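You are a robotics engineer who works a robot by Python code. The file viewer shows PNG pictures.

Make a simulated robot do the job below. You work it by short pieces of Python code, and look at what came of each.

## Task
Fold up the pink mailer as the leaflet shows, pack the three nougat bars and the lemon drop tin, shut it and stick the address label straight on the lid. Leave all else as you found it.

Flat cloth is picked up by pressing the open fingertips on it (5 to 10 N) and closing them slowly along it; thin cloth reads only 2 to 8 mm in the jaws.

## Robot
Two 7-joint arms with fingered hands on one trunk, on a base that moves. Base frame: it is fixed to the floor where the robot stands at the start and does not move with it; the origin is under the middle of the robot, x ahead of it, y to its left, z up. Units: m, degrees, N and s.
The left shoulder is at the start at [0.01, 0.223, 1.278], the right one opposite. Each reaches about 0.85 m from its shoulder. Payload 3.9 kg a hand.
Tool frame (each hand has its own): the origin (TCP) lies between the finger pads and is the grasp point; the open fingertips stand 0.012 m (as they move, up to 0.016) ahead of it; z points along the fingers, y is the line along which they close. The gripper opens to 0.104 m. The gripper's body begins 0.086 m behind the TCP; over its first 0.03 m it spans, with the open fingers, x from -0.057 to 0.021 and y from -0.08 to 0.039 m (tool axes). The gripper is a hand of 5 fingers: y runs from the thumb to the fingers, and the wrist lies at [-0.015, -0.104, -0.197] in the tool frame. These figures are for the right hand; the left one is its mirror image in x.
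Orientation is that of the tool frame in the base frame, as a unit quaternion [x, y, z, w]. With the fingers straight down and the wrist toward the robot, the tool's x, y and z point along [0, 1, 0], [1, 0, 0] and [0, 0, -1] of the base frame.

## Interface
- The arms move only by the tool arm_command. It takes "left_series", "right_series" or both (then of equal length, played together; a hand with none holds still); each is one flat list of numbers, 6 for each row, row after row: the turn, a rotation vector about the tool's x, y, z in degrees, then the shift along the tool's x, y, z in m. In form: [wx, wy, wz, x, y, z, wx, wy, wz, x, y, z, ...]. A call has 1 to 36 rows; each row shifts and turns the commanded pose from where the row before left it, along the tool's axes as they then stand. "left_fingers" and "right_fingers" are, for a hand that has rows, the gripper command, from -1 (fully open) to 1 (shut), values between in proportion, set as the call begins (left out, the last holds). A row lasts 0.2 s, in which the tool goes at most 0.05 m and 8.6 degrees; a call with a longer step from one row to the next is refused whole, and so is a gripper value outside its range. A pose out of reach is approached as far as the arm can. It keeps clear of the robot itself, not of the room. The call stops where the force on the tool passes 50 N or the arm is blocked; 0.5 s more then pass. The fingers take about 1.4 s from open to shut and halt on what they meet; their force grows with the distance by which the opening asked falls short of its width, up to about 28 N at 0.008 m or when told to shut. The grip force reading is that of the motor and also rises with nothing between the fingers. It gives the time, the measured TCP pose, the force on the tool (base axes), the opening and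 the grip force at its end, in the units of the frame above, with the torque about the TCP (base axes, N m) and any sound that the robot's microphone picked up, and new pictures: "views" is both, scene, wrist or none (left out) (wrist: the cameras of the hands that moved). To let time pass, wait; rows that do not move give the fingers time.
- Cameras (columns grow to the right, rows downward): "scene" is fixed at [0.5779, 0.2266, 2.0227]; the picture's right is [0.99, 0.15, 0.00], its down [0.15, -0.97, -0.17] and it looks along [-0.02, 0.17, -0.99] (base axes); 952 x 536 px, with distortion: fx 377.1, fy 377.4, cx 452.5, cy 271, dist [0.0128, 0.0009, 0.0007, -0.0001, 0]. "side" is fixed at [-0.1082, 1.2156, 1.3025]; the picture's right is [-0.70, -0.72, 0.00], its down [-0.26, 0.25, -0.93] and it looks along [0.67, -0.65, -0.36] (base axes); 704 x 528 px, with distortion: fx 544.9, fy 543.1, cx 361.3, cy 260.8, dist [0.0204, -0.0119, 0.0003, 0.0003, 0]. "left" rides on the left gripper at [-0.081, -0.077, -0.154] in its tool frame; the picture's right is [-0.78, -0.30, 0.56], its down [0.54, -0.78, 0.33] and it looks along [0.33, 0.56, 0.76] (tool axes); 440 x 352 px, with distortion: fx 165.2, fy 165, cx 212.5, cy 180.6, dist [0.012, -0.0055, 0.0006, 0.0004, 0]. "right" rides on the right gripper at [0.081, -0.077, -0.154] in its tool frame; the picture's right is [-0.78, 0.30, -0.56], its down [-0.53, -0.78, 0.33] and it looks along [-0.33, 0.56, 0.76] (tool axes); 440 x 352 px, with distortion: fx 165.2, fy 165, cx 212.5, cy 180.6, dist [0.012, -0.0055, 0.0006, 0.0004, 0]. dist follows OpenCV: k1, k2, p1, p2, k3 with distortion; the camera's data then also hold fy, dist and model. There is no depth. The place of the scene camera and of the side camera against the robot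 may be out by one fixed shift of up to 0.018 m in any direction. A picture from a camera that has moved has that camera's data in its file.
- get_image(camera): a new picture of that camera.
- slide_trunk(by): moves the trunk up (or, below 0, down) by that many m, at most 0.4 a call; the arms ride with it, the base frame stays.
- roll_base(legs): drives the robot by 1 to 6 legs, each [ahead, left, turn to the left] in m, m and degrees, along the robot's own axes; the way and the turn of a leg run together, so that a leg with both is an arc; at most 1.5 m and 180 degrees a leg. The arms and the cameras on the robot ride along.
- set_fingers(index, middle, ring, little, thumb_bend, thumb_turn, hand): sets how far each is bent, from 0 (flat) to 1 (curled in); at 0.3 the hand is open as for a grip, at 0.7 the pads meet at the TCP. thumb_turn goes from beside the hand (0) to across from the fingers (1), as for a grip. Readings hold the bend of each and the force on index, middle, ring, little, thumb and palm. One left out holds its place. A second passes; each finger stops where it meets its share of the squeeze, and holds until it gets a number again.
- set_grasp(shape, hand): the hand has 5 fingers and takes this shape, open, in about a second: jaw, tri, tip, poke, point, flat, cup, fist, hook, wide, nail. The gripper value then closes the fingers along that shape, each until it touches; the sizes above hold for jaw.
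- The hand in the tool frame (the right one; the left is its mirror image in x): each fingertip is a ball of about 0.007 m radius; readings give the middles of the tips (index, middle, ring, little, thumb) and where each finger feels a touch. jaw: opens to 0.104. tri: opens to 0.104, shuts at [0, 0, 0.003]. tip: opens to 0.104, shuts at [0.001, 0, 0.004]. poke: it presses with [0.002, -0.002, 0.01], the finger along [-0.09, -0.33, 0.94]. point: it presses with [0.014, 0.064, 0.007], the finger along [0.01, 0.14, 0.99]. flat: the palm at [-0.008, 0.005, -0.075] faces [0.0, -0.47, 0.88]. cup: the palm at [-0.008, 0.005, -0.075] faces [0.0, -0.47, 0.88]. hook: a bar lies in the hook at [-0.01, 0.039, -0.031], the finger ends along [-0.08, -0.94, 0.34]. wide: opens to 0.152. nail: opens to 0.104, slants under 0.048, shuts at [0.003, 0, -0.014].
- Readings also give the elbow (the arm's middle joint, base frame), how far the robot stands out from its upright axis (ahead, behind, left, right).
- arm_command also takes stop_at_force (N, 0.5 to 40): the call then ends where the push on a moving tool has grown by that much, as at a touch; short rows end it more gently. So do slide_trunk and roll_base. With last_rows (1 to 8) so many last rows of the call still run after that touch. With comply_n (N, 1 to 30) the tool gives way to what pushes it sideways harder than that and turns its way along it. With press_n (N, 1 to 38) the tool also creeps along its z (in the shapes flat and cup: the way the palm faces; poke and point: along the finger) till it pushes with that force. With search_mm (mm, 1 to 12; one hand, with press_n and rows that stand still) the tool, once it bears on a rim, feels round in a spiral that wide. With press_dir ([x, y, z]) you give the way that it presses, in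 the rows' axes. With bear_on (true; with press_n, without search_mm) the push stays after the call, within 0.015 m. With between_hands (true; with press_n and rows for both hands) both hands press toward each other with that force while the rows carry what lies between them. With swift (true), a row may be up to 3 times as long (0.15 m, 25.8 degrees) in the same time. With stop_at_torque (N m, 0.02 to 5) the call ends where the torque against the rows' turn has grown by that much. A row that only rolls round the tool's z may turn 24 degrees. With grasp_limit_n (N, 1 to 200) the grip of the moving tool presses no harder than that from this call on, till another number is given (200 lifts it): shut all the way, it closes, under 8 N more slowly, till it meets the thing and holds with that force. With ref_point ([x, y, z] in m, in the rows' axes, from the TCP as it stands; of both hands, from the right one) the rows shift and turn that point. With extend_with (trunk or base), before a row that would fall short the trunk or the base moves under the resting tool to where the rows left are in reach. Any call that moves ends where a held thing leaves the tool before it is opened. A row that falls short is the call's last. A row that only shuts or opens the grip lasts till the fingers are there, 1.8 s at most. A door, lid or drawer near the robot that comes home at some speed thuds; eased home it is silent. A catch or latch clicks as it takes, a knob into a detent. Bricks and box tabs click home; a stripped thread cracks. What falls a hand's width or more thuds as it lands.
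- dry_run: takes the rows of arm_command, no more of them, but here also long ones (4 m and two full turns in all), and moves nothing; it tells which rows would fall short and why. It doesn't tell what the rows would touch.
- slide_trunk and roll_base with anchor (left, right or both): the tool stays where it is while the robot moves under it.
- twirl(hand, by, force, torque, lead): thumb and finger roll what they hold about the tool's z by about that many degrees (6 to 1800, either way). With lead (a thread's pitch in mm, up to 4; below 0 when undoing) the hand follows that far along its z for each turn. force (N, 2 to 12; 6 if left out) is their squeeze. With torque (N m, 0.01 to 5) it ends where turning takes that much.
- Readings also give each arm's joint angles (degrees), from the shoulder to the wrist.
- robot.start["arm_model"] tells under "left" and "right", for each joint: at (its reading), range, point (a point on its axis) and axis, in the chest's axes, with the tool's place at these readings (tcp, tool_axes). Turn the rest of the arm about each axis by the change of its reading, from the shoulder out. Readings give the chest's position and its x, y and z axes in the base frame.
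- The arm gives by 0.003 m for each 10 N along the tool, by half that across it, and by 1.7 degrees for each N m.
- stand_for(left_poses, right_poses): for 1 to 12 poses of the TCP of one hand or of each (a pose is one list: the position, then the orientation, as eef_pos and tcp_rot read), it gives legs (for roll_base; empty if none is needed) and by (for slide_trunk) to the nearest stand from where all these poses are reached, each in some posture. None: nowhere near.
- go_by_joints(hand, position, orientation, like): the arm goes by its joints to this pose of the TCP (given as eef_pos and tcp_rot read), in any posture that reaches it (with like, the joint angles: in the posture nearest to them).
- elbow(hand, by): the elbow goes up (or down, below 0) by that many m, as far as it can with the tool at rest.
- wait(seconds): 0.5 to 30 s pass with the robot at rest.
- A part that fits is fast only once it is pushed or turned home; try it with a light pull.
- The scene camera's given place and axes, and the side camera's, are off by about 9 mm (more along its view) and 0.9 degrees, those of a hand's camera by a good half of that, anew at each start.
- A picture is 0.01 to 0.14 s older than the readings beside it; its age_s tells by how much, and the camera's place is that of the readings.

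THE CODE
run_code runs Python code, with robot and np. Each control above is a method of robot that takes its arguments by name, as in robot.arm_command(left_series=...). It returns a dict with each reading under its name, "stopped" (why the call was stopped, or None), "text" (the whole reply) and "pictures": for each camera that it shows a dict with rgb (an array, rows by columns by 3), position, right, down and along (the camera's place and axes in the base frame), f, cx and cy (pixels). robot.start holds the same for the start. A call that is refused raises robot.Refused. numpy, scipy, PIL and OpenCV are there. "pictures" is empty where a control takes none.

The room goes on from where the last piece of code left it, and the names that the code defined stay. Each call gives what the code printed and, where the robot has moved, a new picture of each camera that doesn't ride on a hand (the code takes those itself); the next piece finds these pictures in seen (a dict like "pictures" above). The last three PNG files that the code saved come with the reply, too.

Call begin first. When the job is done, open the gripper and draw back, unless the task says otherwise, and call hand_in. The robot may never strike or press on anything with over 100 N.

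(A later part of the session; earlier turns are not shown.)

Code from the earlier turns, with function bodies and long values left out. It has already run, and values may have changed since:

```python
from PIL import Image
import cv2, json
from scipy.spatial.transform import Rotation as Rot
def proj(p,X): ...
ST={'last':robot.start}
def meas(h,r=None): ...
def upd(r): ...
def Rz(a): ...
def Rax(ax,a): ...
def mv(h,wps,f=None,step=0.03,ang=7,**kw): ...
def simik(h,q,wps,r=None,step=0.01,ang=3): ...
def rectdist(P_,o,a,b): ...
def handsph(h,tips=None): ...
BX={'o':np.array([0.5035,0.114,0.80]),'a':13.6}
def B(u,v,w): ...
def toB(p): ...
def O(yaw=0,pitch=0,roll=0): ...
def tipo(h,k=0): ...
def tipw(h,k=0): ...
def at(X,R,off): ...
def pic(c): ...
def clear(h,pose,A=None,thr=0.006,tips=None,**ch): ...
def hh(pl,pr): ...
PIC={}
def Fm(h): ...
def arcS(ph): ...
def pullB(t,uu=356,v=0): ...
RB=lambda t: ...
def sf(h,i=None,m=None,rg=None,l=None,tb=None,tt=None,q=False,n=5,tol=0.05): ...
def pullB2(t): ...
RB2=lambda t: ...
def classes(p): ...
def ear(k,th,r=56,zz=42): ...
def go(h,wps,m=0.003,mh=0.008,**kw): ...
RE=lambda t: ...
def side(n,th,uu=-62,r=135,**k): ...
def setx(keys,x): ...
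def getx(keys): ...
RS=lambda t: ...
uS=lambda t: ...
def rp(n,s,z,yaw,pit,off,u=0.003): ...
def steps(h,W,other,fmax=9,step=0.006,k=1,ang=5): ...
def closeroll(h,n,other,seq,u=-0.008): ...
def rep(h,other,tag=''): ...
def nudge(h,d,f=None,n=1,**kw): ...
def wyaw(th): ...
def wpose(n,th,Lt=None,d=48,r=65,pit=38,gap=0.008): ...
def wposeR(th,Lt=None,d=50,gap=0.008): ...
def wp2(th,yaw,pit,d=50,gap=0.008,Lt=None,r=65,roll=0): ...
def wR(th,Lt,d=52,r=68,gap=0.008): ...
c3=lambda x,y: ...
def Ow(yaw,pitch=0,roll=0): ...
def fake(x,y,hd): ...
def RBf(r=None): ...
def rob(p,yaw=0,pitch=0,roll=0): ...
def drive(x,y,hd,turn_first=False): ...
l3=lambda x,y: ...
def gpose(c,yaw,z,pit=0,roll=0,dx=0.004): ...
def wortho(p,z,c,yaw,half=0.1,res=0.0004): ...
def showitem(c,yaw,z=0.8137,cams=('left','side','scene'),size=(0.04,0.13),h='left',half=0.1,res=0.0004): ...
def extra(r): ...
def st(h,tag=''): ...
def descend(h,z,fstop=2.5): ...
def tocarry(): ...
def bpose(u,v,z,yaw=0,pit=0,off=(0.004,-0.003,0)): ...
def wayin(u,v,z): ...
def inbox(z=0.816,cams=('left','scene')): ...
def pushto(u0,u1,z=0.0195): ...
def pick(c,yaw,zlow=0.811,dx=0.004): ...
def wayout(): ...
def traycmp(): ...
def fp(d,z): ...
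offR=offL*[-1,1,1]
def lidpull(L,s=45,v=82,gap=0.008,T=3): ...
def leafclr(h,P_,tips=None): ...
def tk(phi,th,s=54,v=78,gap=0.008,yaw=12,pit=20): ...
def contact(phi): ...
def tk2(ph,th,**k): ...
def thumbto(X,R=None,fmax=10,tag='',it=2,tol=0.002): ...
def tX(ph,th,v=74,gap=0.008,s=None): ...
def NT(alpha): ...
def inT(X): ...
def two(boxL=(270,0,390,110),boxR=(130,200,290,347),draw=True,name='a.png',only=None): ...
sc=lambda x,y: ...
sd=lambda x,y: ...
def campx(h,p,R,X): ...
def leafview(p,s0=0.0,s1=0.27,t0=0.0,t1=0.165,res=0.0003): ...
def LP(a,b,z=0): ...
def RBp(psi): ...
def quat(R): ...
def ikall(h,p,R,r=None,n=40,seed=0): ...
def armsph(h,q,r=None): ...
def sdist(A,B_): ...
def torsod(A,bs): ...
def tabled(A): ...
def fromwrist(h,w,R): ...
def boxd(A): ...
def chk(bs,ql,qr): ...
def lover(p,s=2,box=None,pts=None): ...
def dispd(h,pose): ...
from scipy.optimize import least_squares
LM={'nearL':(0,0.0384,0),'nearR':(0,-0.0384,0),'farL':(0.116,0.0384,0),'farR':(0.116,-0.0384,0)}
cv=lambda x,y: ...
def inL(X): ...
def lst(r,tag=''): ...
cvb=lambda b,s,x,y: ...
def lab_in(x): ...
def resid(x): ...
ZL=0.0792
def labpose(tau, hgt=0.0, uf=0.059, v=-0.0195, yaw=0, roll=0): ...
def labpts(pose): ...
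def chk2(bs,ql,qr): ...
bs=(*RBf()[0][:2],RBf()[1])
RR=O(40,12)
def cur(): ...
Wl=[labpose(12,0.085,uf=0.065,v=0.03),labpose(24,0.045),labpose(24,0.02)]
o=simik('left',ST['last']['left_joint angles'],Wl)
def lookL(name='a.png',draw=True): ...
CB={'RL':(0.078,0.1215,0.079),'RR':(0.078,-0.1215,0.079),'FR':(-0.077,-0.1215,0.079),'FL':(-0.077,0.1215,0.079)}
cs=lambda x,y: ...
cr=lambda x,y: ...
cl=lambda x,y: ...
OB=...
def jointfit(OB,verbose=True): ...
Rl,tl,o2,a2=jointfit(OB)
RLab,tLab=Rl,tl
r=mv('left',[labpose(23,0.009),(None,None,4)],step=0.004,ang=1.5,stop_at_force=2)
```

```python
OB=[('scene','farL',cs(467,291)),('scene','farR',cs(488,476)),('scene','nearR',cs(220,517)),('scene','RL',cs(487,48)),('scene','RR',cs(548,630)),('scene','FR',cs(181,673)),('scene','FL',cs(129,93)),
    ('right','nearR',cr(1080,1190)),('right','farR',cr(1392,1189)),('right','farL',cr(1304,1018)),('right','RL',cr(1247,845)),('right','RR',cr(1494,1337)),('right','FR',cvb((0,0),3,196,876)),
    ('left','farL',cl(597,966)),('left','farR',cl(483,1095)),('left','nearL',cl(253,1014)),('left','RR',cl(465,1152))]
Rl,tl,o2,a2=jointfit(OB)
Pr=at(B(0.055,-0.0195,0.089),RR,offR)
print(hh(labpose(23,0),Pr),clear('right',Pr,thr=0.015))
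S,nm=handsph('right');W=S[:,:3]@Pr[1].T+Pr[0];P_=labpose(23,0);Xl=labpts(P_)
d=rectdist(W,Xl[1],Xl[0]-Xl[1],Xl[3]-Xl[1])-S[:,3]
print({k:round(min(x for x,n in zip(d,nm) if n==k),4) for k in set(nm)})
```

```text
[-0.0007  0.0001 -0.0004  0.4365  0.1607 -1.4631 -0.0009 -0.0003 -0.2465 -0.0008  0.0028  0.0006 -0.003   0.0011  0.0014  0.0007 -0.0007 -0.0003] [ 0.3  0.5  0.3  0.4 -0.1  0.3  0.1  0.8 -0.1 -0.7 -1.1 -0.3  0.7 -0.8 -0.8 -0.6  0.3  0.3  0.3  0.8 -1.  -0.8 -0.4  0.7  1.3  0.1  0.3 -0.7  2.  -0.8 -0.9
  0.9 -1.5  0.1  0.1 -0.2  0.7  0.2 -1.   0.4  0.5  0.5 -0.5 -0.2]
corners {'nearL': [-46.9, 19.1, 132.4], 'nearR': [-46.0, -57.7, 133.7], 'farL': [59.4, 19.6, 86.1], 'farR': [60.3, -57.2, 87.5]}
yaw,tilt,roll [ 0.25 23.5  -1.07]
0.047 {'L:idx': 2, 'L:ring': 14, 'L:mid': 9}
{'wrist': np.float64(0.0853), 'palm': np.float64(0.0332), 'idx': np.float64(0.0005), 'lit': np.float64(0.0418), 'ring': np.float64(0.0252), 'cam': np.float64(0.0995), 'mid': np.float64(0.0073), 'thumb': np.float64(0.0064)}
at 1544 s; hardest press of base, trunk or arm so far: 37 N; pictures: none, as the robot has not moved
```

```python
RLab=Rot.from_rotvec(0.7*Rot.from_matrix(Rl@RLab.T).as_rotvec()).as_matrix()@RLab;tLab=tLab+0.7*(tl-tLab);BX['o']=o2;BX['a']=a2
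RR=O(52,3)
Pr=at(B(0.055,-0.0195,0.089),RR,offR)
S,nm=handsph('right');W=S[:,:3]@Pr[1].T+Pr[0];P_=labpose(23,0);Xl=labpts(P_)
d=rectdist(W,Xl[1],Xl[0]-Xl[1],Xl[3]-Xl[1])-S[:,3];print({k:round(float(min(x for x,n in zip(d,nm) if n==k)),4) for k in set(nm)},hh(P_,Pr))
Wr=[at(B(0.062,-0.03,0.14),RR,offR),at(B(0.056,-0.0195,0.112),RR,offR)]
o=simik('right',ST['last']['right_joint angles'],Wr+[Pr])
for q,pts,e in o[::4]+o[-1:]: print(q.round(),round(e,4),chk(bs,ST['last']['left_joint angles'],q))
r=mv('right',Wr+[(None,None,2)],step=0.008,ang=3)
for hg in (0.004,0.001,-0.001):
    r=mv('left',[labpose(23,hg),(None,None,3)],step=0.002,ang=1,quiet=True);print(hg,r['left_finger forces'],Fm('left').round(1),r['left_moment'],(toB(meas('left')[0])*1000).round(1),extra(r))
    if np.linalg.norm(Fm('left'))>1.5: break
lookL(draw=False)
```

```text
{'wrist': 0.1099, 'palm': 0.0465, 'idx': 0.0006, 'lit': 0.0504, 'ring': 0.0337, 'cam': 0.1113, 'mid': 0.0169, 'thumb': 0.0143} 0.057
[ 31.  28.  -9.  84.  66. -80. -48.] 0.0 {'wall': 0.125, 'leaf': 0.236, 'box': 0.016, 'arms': 0.097}
[ 36.  27. -16.  82.  65. -87. -51.] 0.0 {'wall': 0.145, 'leaf': 0.211, 'box': 0.016, 'arms': 0.073}
[ 33.  26. -16.  82.  64. -84. -52.] 0.0 {'wall': 0.151, 'leaf': 0.198, 'box': 0.016, 'arms': 0.057}
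[ 31.  25. -16.  80.  64. -81. -55.] 0.0 {'wall': 0.154, 'leaf': 0.192, 'box': 0.007, 'arms': 0.054}
t=1546.9   R tcpB=[ 0.03  -0.079  0.107] idxB=[ 0.0574 -0.0216  0.1108] F=[0.2 0.2 0. ] ff=[0.1, 0.0, 0.0, 0.0, 0.1, 0.0] q=[ 34  26 -16  81  64 -84 -53] elw=0.22
0.004 [6.8, 4.4, 0.1, 0.0, 11.3, 0.0] [ 0.4 -0.1 -0.1] [-0.02, 0.03, 0.0] [-38.7 -10.9 124.9] []
0.001 [6.5, 4.2, 0.6, 0.0, 11.5, 0.1] [ 0.1 -0.2  0.1] [0.05, -0.04, 0.04] [-37.9 -10.3 121.8] []
-0.001 [6.2, 3.8, 1.3, 0.0, 11.7, 0.0] [-0.3 -0.1  0.4] [-0.02, -0.09, 0.02] [-38.9 -10.6 119.7] []
at 1551 s; hardest press of base, trunk or arm so far: 37 N; pictures: scene, side, a.png
```

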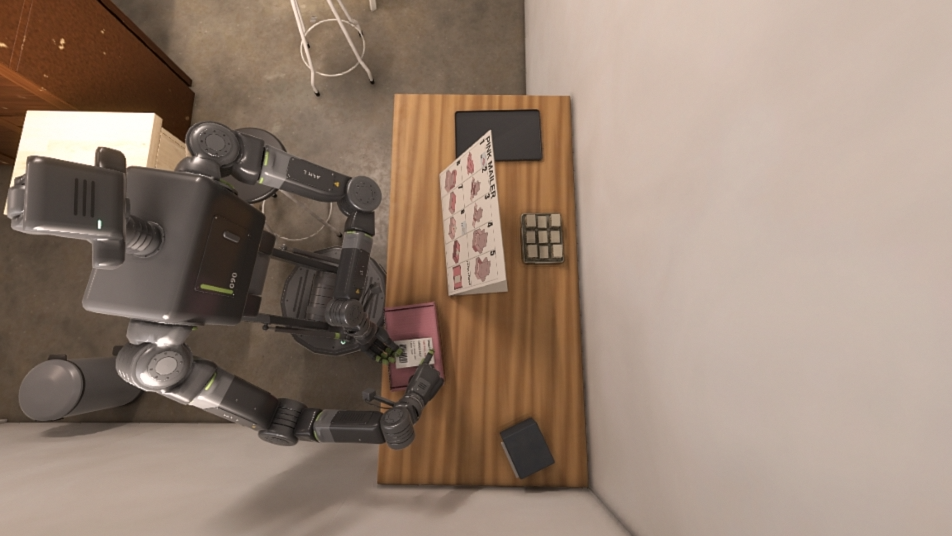

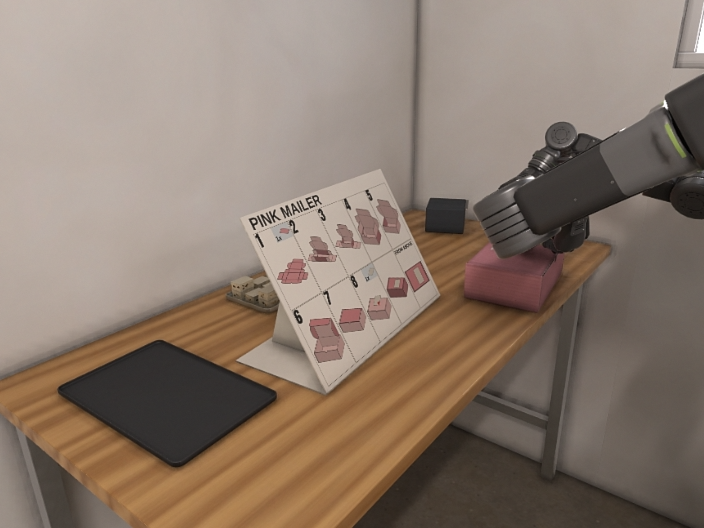

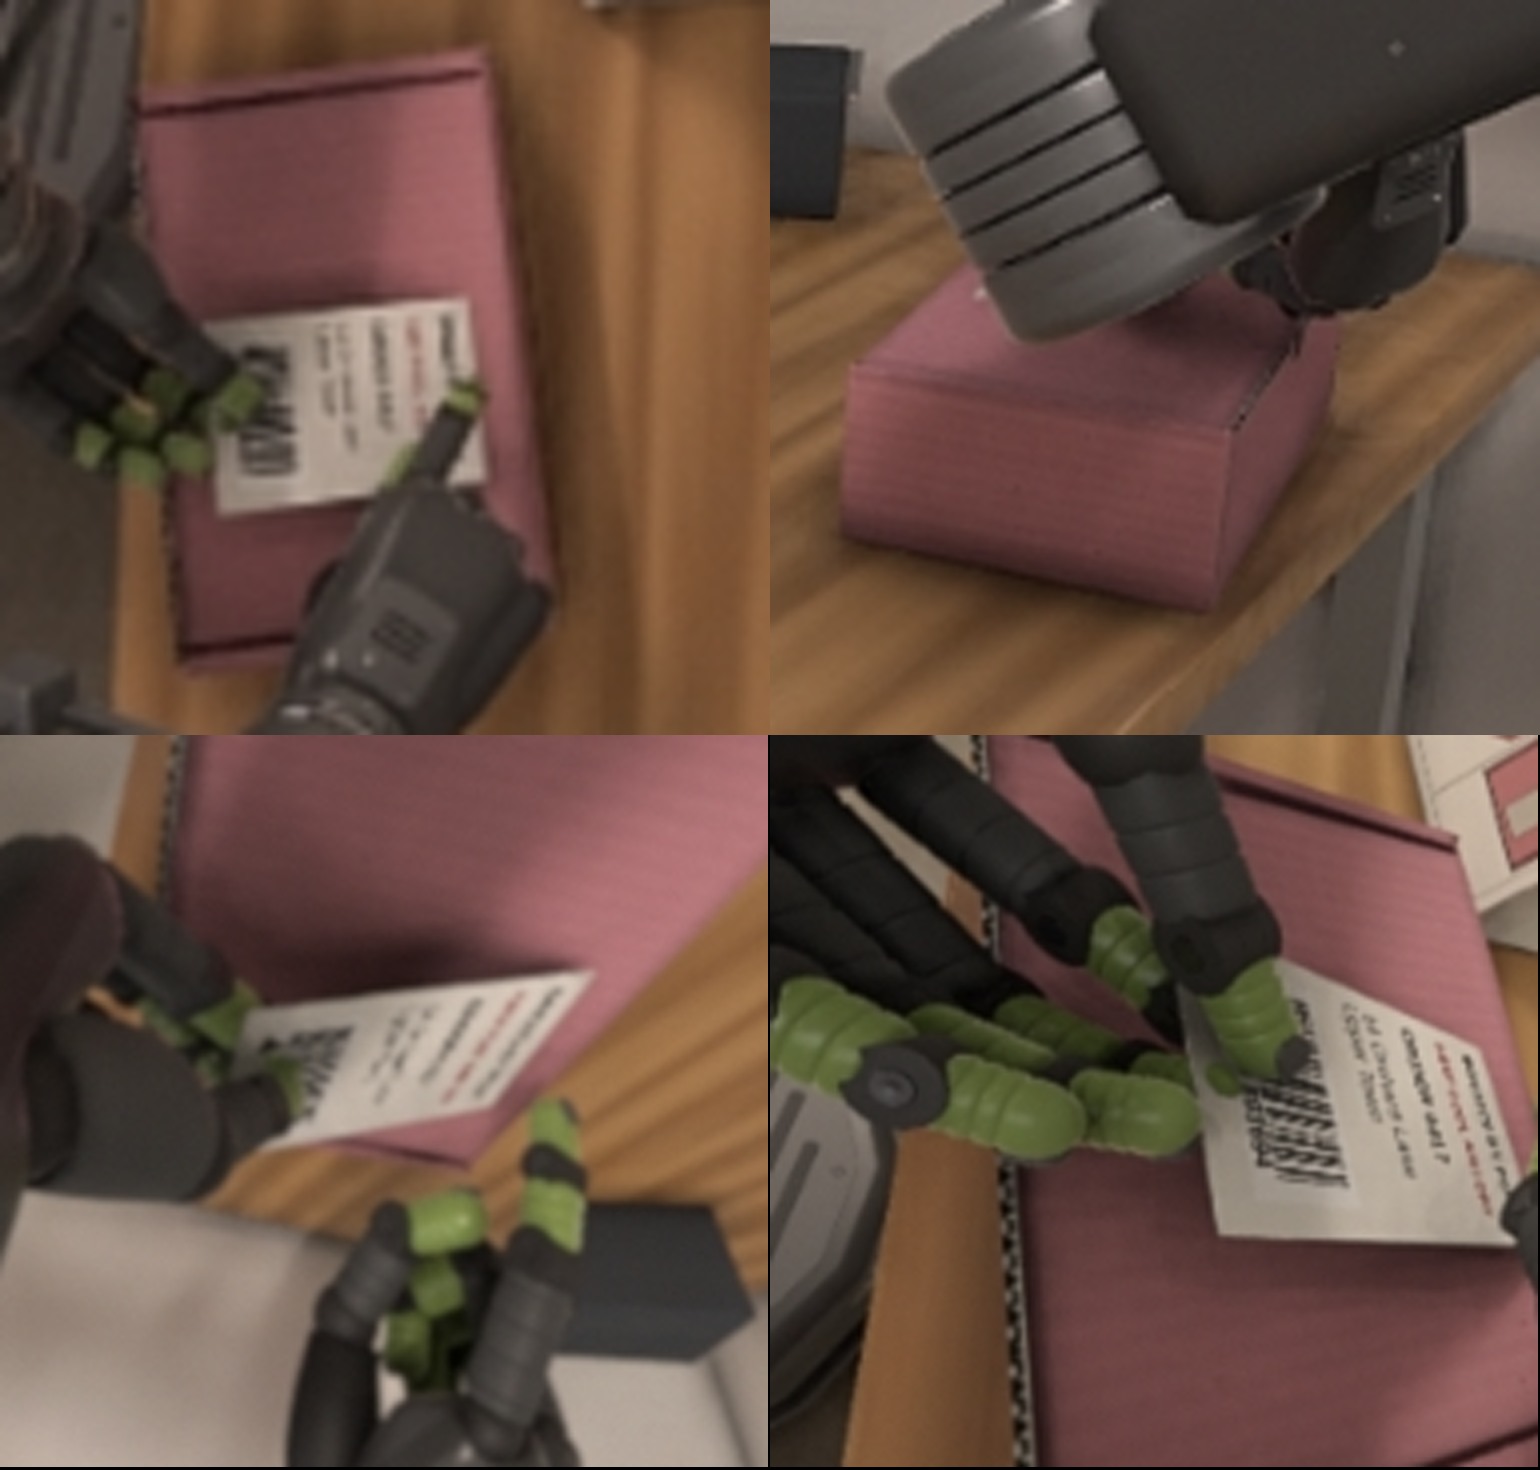

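```python
for z in (0.100,0.093,0.090,0.0885,0.087,0.0855,0.084):
    r=mv('right',[at(B(0.054,-0.0195,z),RR,offR),(None,None,3)],step=0.003,quiet=True)
    print(z,(toB(tipw('right',0))*1000).round(1),(Rz(BX['a']).T@Fm('right')).round(1),r['right_finger forces'],'L',(Rz(BX['a']).T@Fm('left')).round(1),r['left_finger forces'],extra(r))
    if Fm('right')[2]>2.5: break
lookL(draw=False)
```

```text
0.1 [ 55.1 -20.2  99.6] [ 0.  -0.1  0. ] [0.1, 0.1, 0.1, 0.1, 0.0, 0.0] L [-0.1 -0.   0.5] [6.2, 3.3, 1.3, 0.1, 10.9, 0.0] []
0.093 [ 53.9 -19.6  92.7] [-0.2  0.1  0.4] [0.1, 0.0, 0.1, 0.0, 0.0, 0.0] L [-0.2  0.4  0.7] [6.2, 3.3, 1.3, 0.0, 11.0, 0.0] []
0.09 [ 55.2 -19.9  89.4] [ 0.  -0.2  0.6] [0.7, 0.0, 0.1, 0.0, 0.0, 0.0] L [ 0.1 -0.4 -0.2] [8.7, 3.5, 3.1, 0.0, 14.8, 0.1] []
0.0885 [ 55.9 -21.   86.5] [-0.3 -0.4  1.6] [1.5, 0.1, 0.0, 0.0, 0.0, 0.1] L [ 0.7 -0.4  0.6] [8.4, 3.8, 3.1, 0.0, 14.8, 0.0] []
0.087 [ 54.5 -18.9  87.2] [-0.  -0.   1.9] [2.4, 0.0, 0.0, 0.0, 0.0, 0.0] L [ 0.  -0.5  0.2] [8.4, 3.9, 3.1, 0.0, 15.0, 0.1] []
0.0855 [ 54.9 -19.4  86.5] [ 0.3 -0.6  4.1] [4.0, 0.0, 0.0, 0.0, 0.1, 0.0] L [ 0.  -0.1 -0. ] [8.3, 3.9, 3.2, 0.1, 15.0, 0.0] []
at 1558 s; hardest press of base, trunk or arm so far: 37 N; pictures: scene, side, a.png
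```

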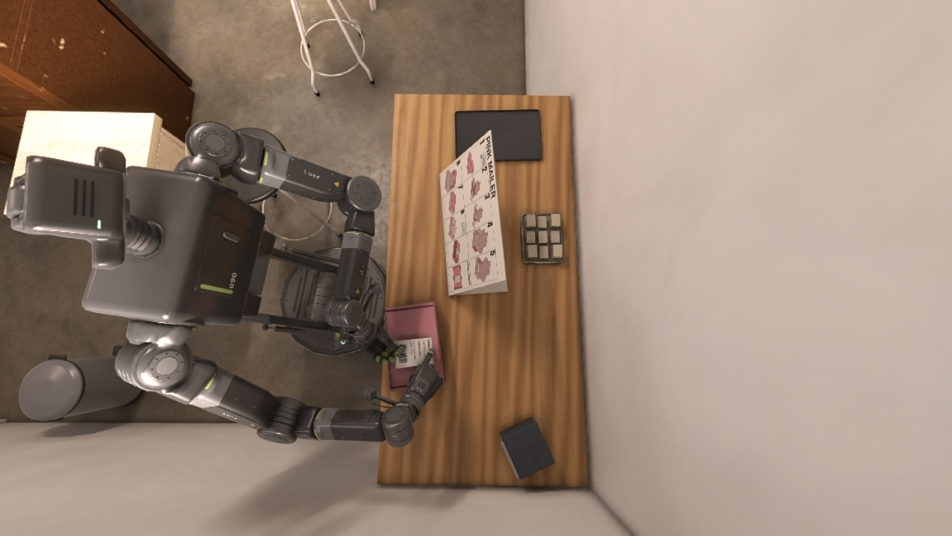

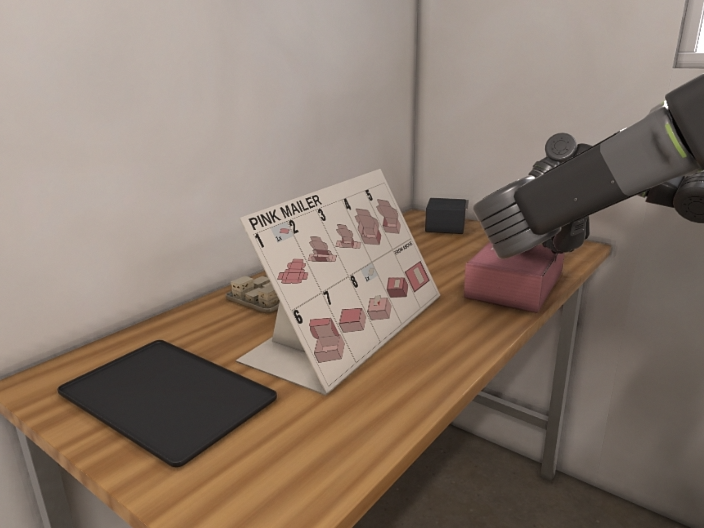

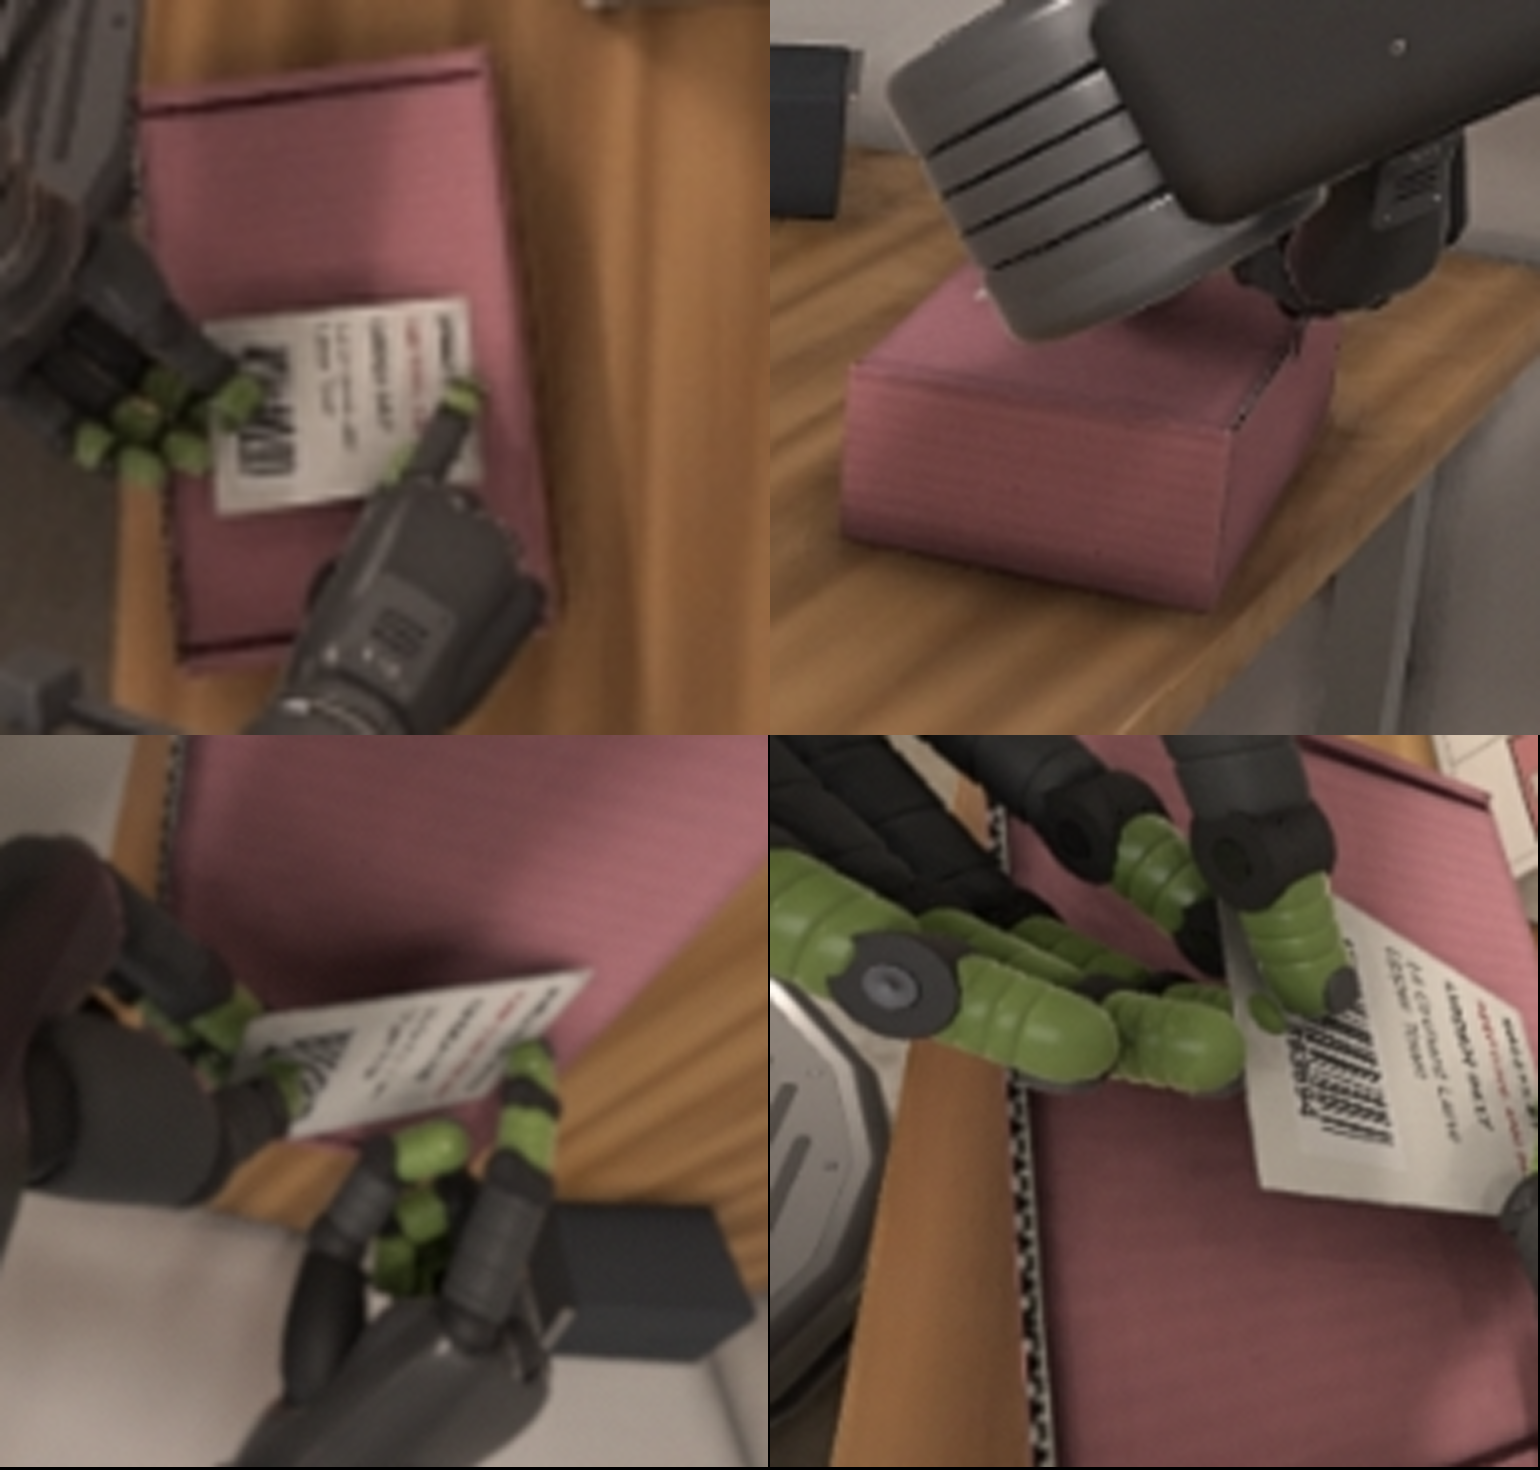

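```python
print(ST['last']['left_bend'])
r=upd(robot.set_fingers(hand='left',thumb_bend=0.5));print(r['left_bend'],r['left_finger forces'],r['left_fingertips'],r['stopped'],extra(r))
print('R',(Rz(BX['a']).T@Fm('right')).round(1),[ (toB(tipw('left',k))*1000).round(1) for k in range(5)])
lookL(draw=False)
```

```text
[0.67, 0.71, 0.72, 0.72, 0.71, 1.0]
[0.67, 0.71, 0.72, 0.72, 0.58, 1.0] [0.0, 0.1, 0.0, 0.0, 0.0, 0.1] [[-0.006, 0.0057, 0.0053], [0.01, 0.0048, 0.0026], [0.027, 0.0, 0.0007], [0.0431, 0.002, -0.0113], [0.0032, -0.0337, 0.0029]] None []
R [ 0.5 -0.3  4.5] [array([-33.9,  -9.2, 111.3]), array([-45.4, -19.3, 116.5]), array([-55.6, -31. , 125.2]), array([-74.6, -34.9, 130.8]), array([-26. , -16.9, 150.3])]
at 1559 s; hardest press of base, trunk or arm so far: 37 N; pictures: scene, side, a.png
```

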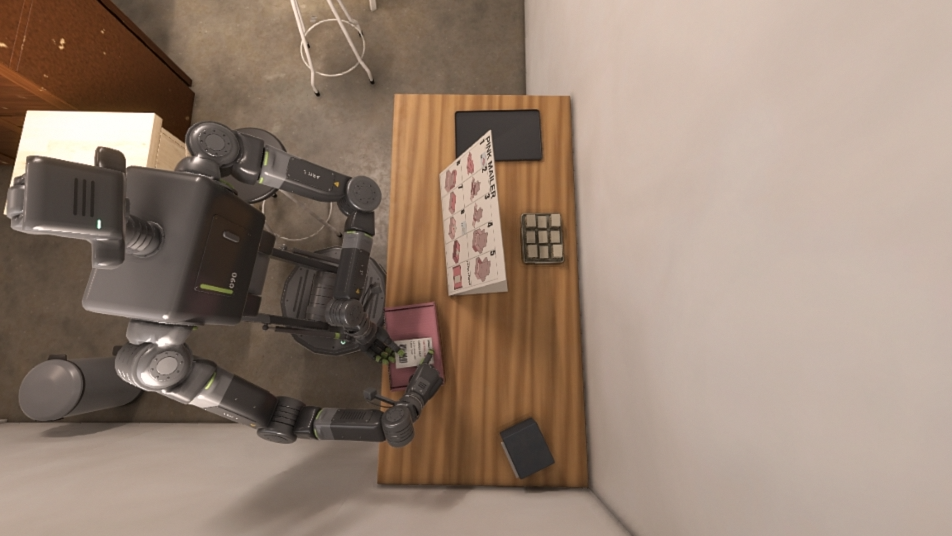

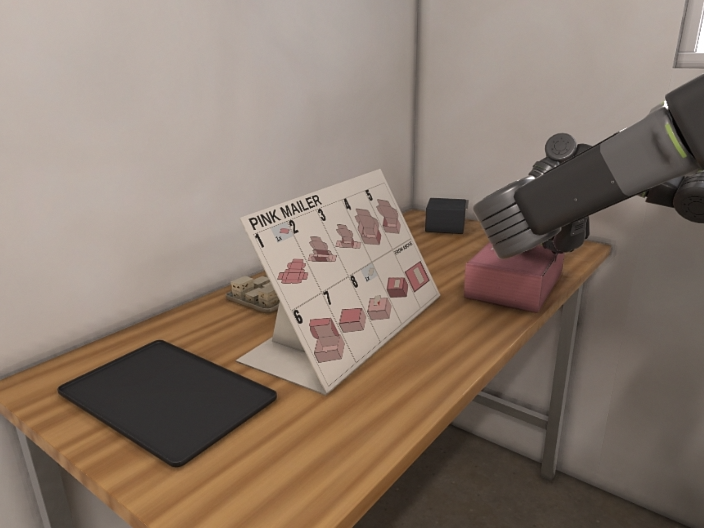

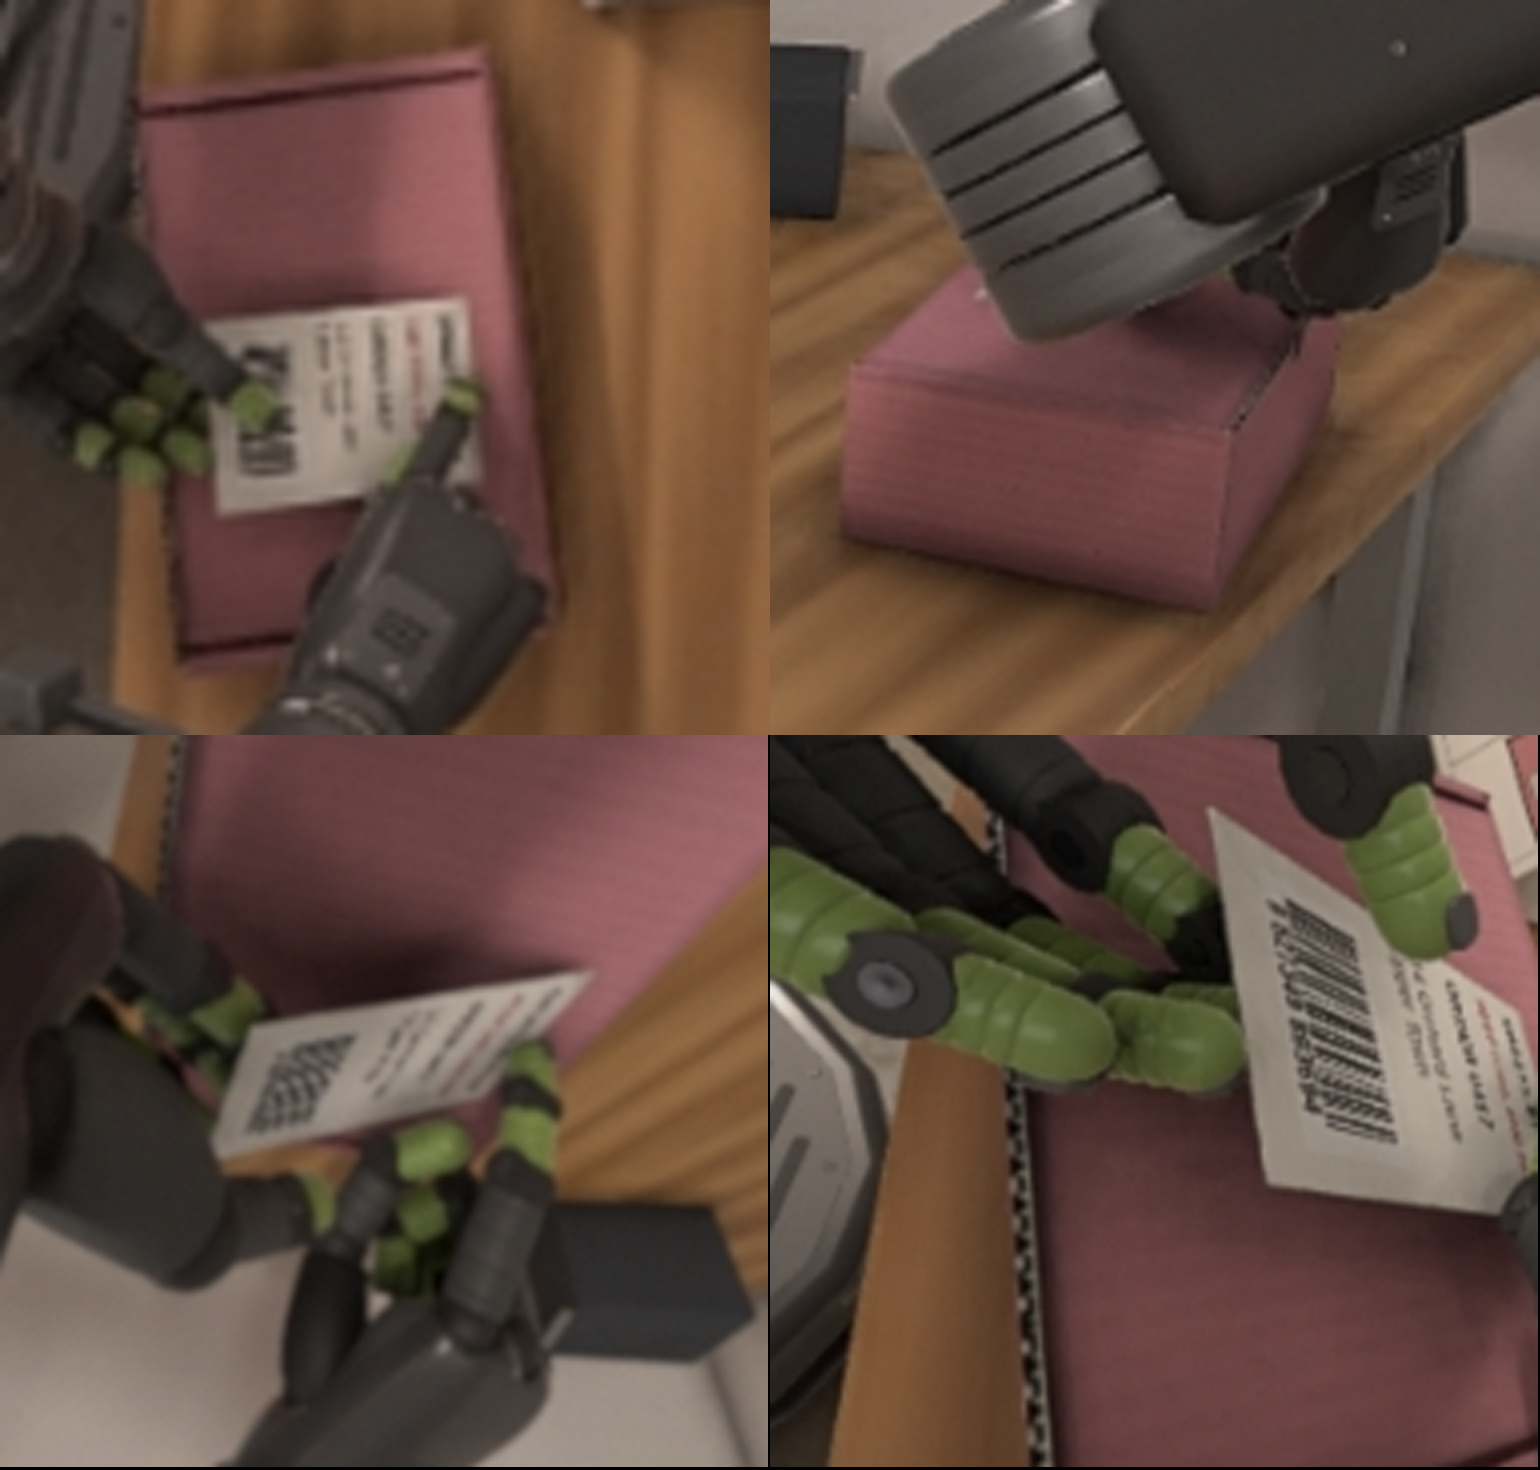

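```python
p0,R0=meas('left');off=tipo('left',0)
def lw(u,z,ex): return at(B(u,-0.009,z),Rz(BX['a'])@Rax([0,1,0],ex)@Rz(-BX['a'])@R0,off)
Wl=[lw(-0.040,0.106,4),lw(-0.046,0.100,9),lw(-0.051,0.096,13),lw(-0.058,0.094,14),lw(-0.068,0.094,14),lw(-0.09,0.10,12)]
for w in [(p0,R0)]+Wl: print(clear('left',w,thr=0.006),hh(w,meas('right')))
o=simik('left',ST['last']['left_joint angles'],Wl)
for q,pts,e in o[::3]+o[-1:]: print(q.round(),round(e,4),chk(bs,q,ST['last']['right_joint angles']))
```

```text
{'F:mid': 1, 'L:idx': 5, 'L:mid': 3, 'T:mid': 3} 0.051
{'F:idx': 2, 'F:mid': 3, 'L:idx': 2, 'T:idx': 2} 0.052
{'F:idx': 0, 'F:mid': 5, 'L:idx': 3, 'T:idx': 3} 0.053
{'F:idx': 0, 'L:idx': 2, 'T:idx': 2} 0.055
{'F:idx': 1, 'L:idx': 2, 'T:idx': 2} 0.06
{'F:idx': 4, 'L:idx': 5, 'T:idx': 5} 0.068
{} 0.087
[  54.    5.  -85.   96.   31.  -69. -109.] 0.0 {'wall': 0.154, 'leaf': 0.193, 'box': 0.004, 'arms': 0.054}
[  54.    5.  -83.   95.   38.  -68. -111.] 0.0 {'wall': 0.154, 'leaf': 0.193, 'box': 0.004, 'arms': 0.057}
[  53.    5.  -82.   94.   42.  -67. -112.] 0.0 {'wall': 0.154, 'leaf': 0.193, 'box': 0.004, 'arms': 0.064}
[  52.    4.  -84.   98.   38.  -70. -108.] 0.0 {'wall': 0.154, 'leaf': 0.193, 'box': 0.004, 'arms': 0.085}
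[  52.    4.  -84.   99.   37.  -71. -106.] 0.0 {'wall': 0.154, 'leaf': 0.193, 'box': 0.004, 'arms': 0.091}
at 1559 s; hardest press of base, trunk or arm so far: 37 N; pictures: none, as the robot has not moved
```

```python
Wl=[lw(-0.040,0.108,4),lw(-0.046,0.102,9),lw(-0.050,0.098,13),lw(-0.058,0.096,14),lw(-0.068,0.096,14),lw(-0.09,0.102,12)]
for w in Wl[:3]:
    r=mv('left',[w,(None,None,2)],step=0.003,ang=1.5,quiet=True)
    print((toB(tipw('left',0))*1000).round(1),(Rz(BX['a']).T@Fm('left')).round(1),r['left_finger forces'],'R',(Rz(BX['a']).T@Fm('right')).round(1),r['stopped'],extra(r))
    if np.linalg.norm(Fm('left'))>2.5: break
lookL(draw=False)
```

```text
[-38.5  -8.1 108.7] [ 0.  -0.2 -0.4] [0.0, 0.1, 0.0, 0.0, 0.1, 0.0] R [0.7 0.4 4. ] None []
[-44.4  -9.2 101.7] [ 0.1  0.1 -0.3] [0.0, 0.1, 0.0, 0.0, 0.0, 0.0] R [0.6 0.1 4.5] None []
[-50.   -7.9  98.7] [-0.5 -0.2 -0.4] [0.0, 0.1, 0.0, 0.0, 0.0, 0.1] R [ 0.4 -0.1  4.1] None []
at 1563 s; hardest press of base, trunk or arm so far: 37 N; pictures: scene, side, a.png
```

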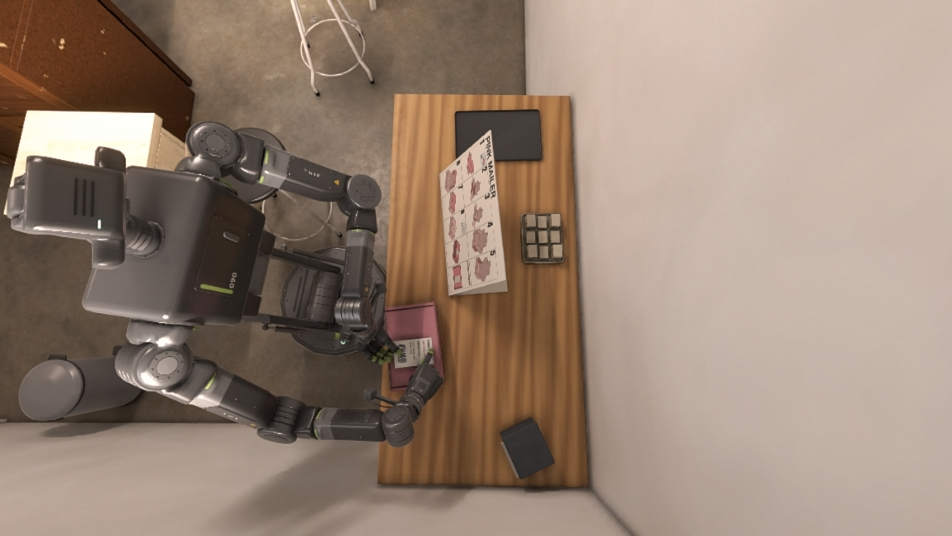

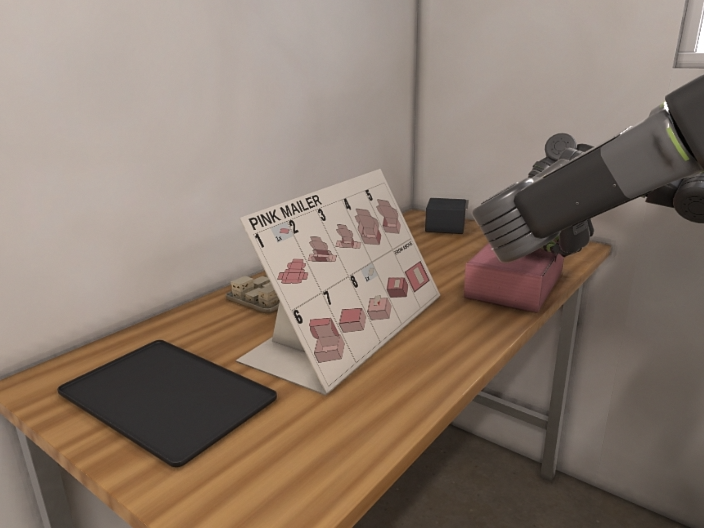

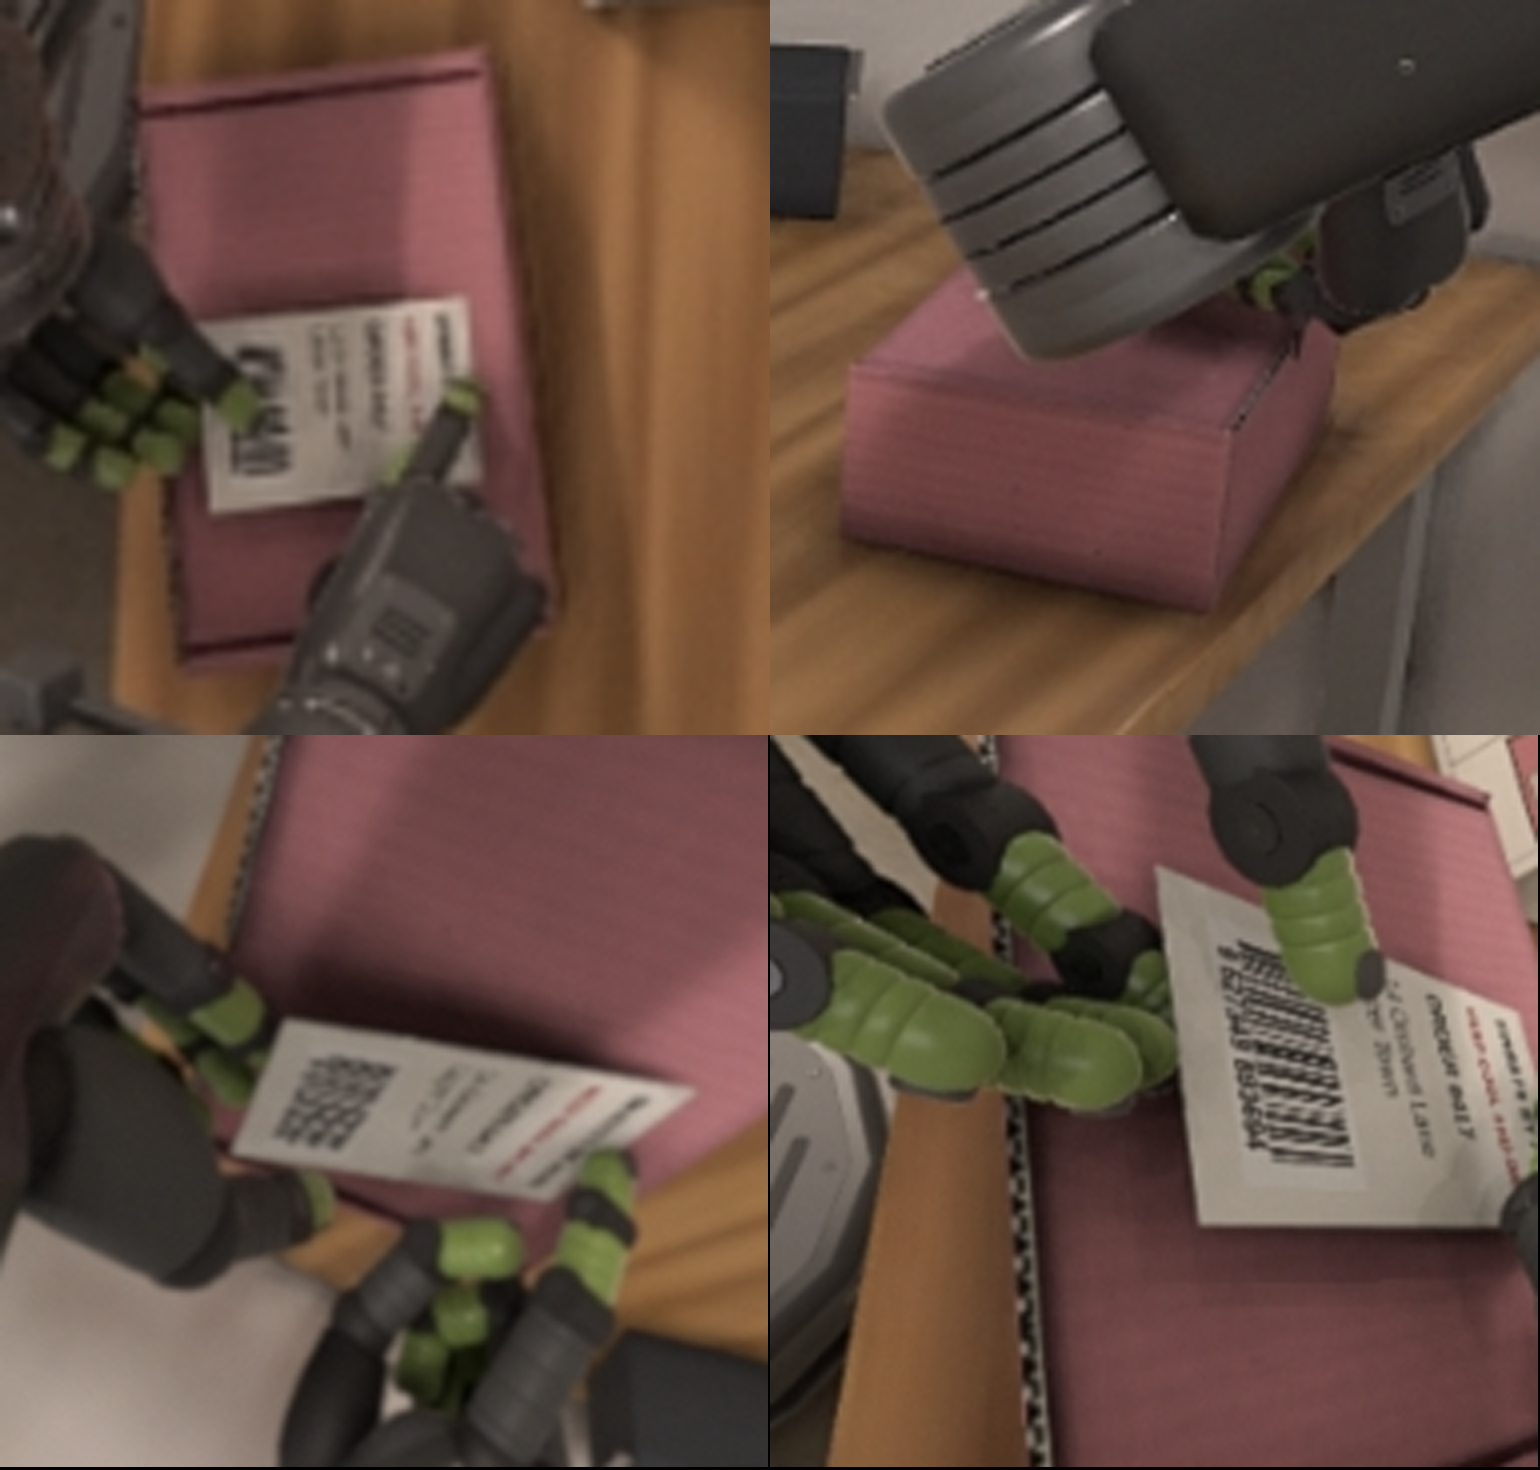

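```python
for w in Wl[3:]:
    r=mv('left',[w,(None,None,2)],step=0.002 if w is not Wl[-1] else 0.005,ang=1.5,quiet=True)
    print((toB(tipw('left',0))*1000).round(1),(Rz(BX['a']).T@Fm('left')).round(1),r['left_finger forces'],'R',(Rz(BX['a']).T@Fm('right')).round(1),r['stopped'],extra(r))
    if np.linalg.norm(Fm('left'))>2.5: break
lookL(draw=False)
```

```text
[-57.   -7.2  95.6] [ 0.2 -0.1 -0.1] [0.1, 0.0, 0.0, 0.0, 0.1, 0.0] R [ 0.4 -0.   4.1] None []
[-66.9  -9.7  96.7] [ 0.   0.1 -0.3] [0.0, 0.1, 0.0, 0.0, 0.0, 0.1] R [ 0.2 -0.3  4.4] None []
[-90.2  -8.4 102.1] [ 0.3  0.2 -0.1] [0.0, 0.0, 0.0, 0.1, 0.1, 0.1] R [0.5 1.  3.8] None []
at 1568 s; hardest press of base, trunk or arm so far: 37 N; pictures: scene, side, a.png
```

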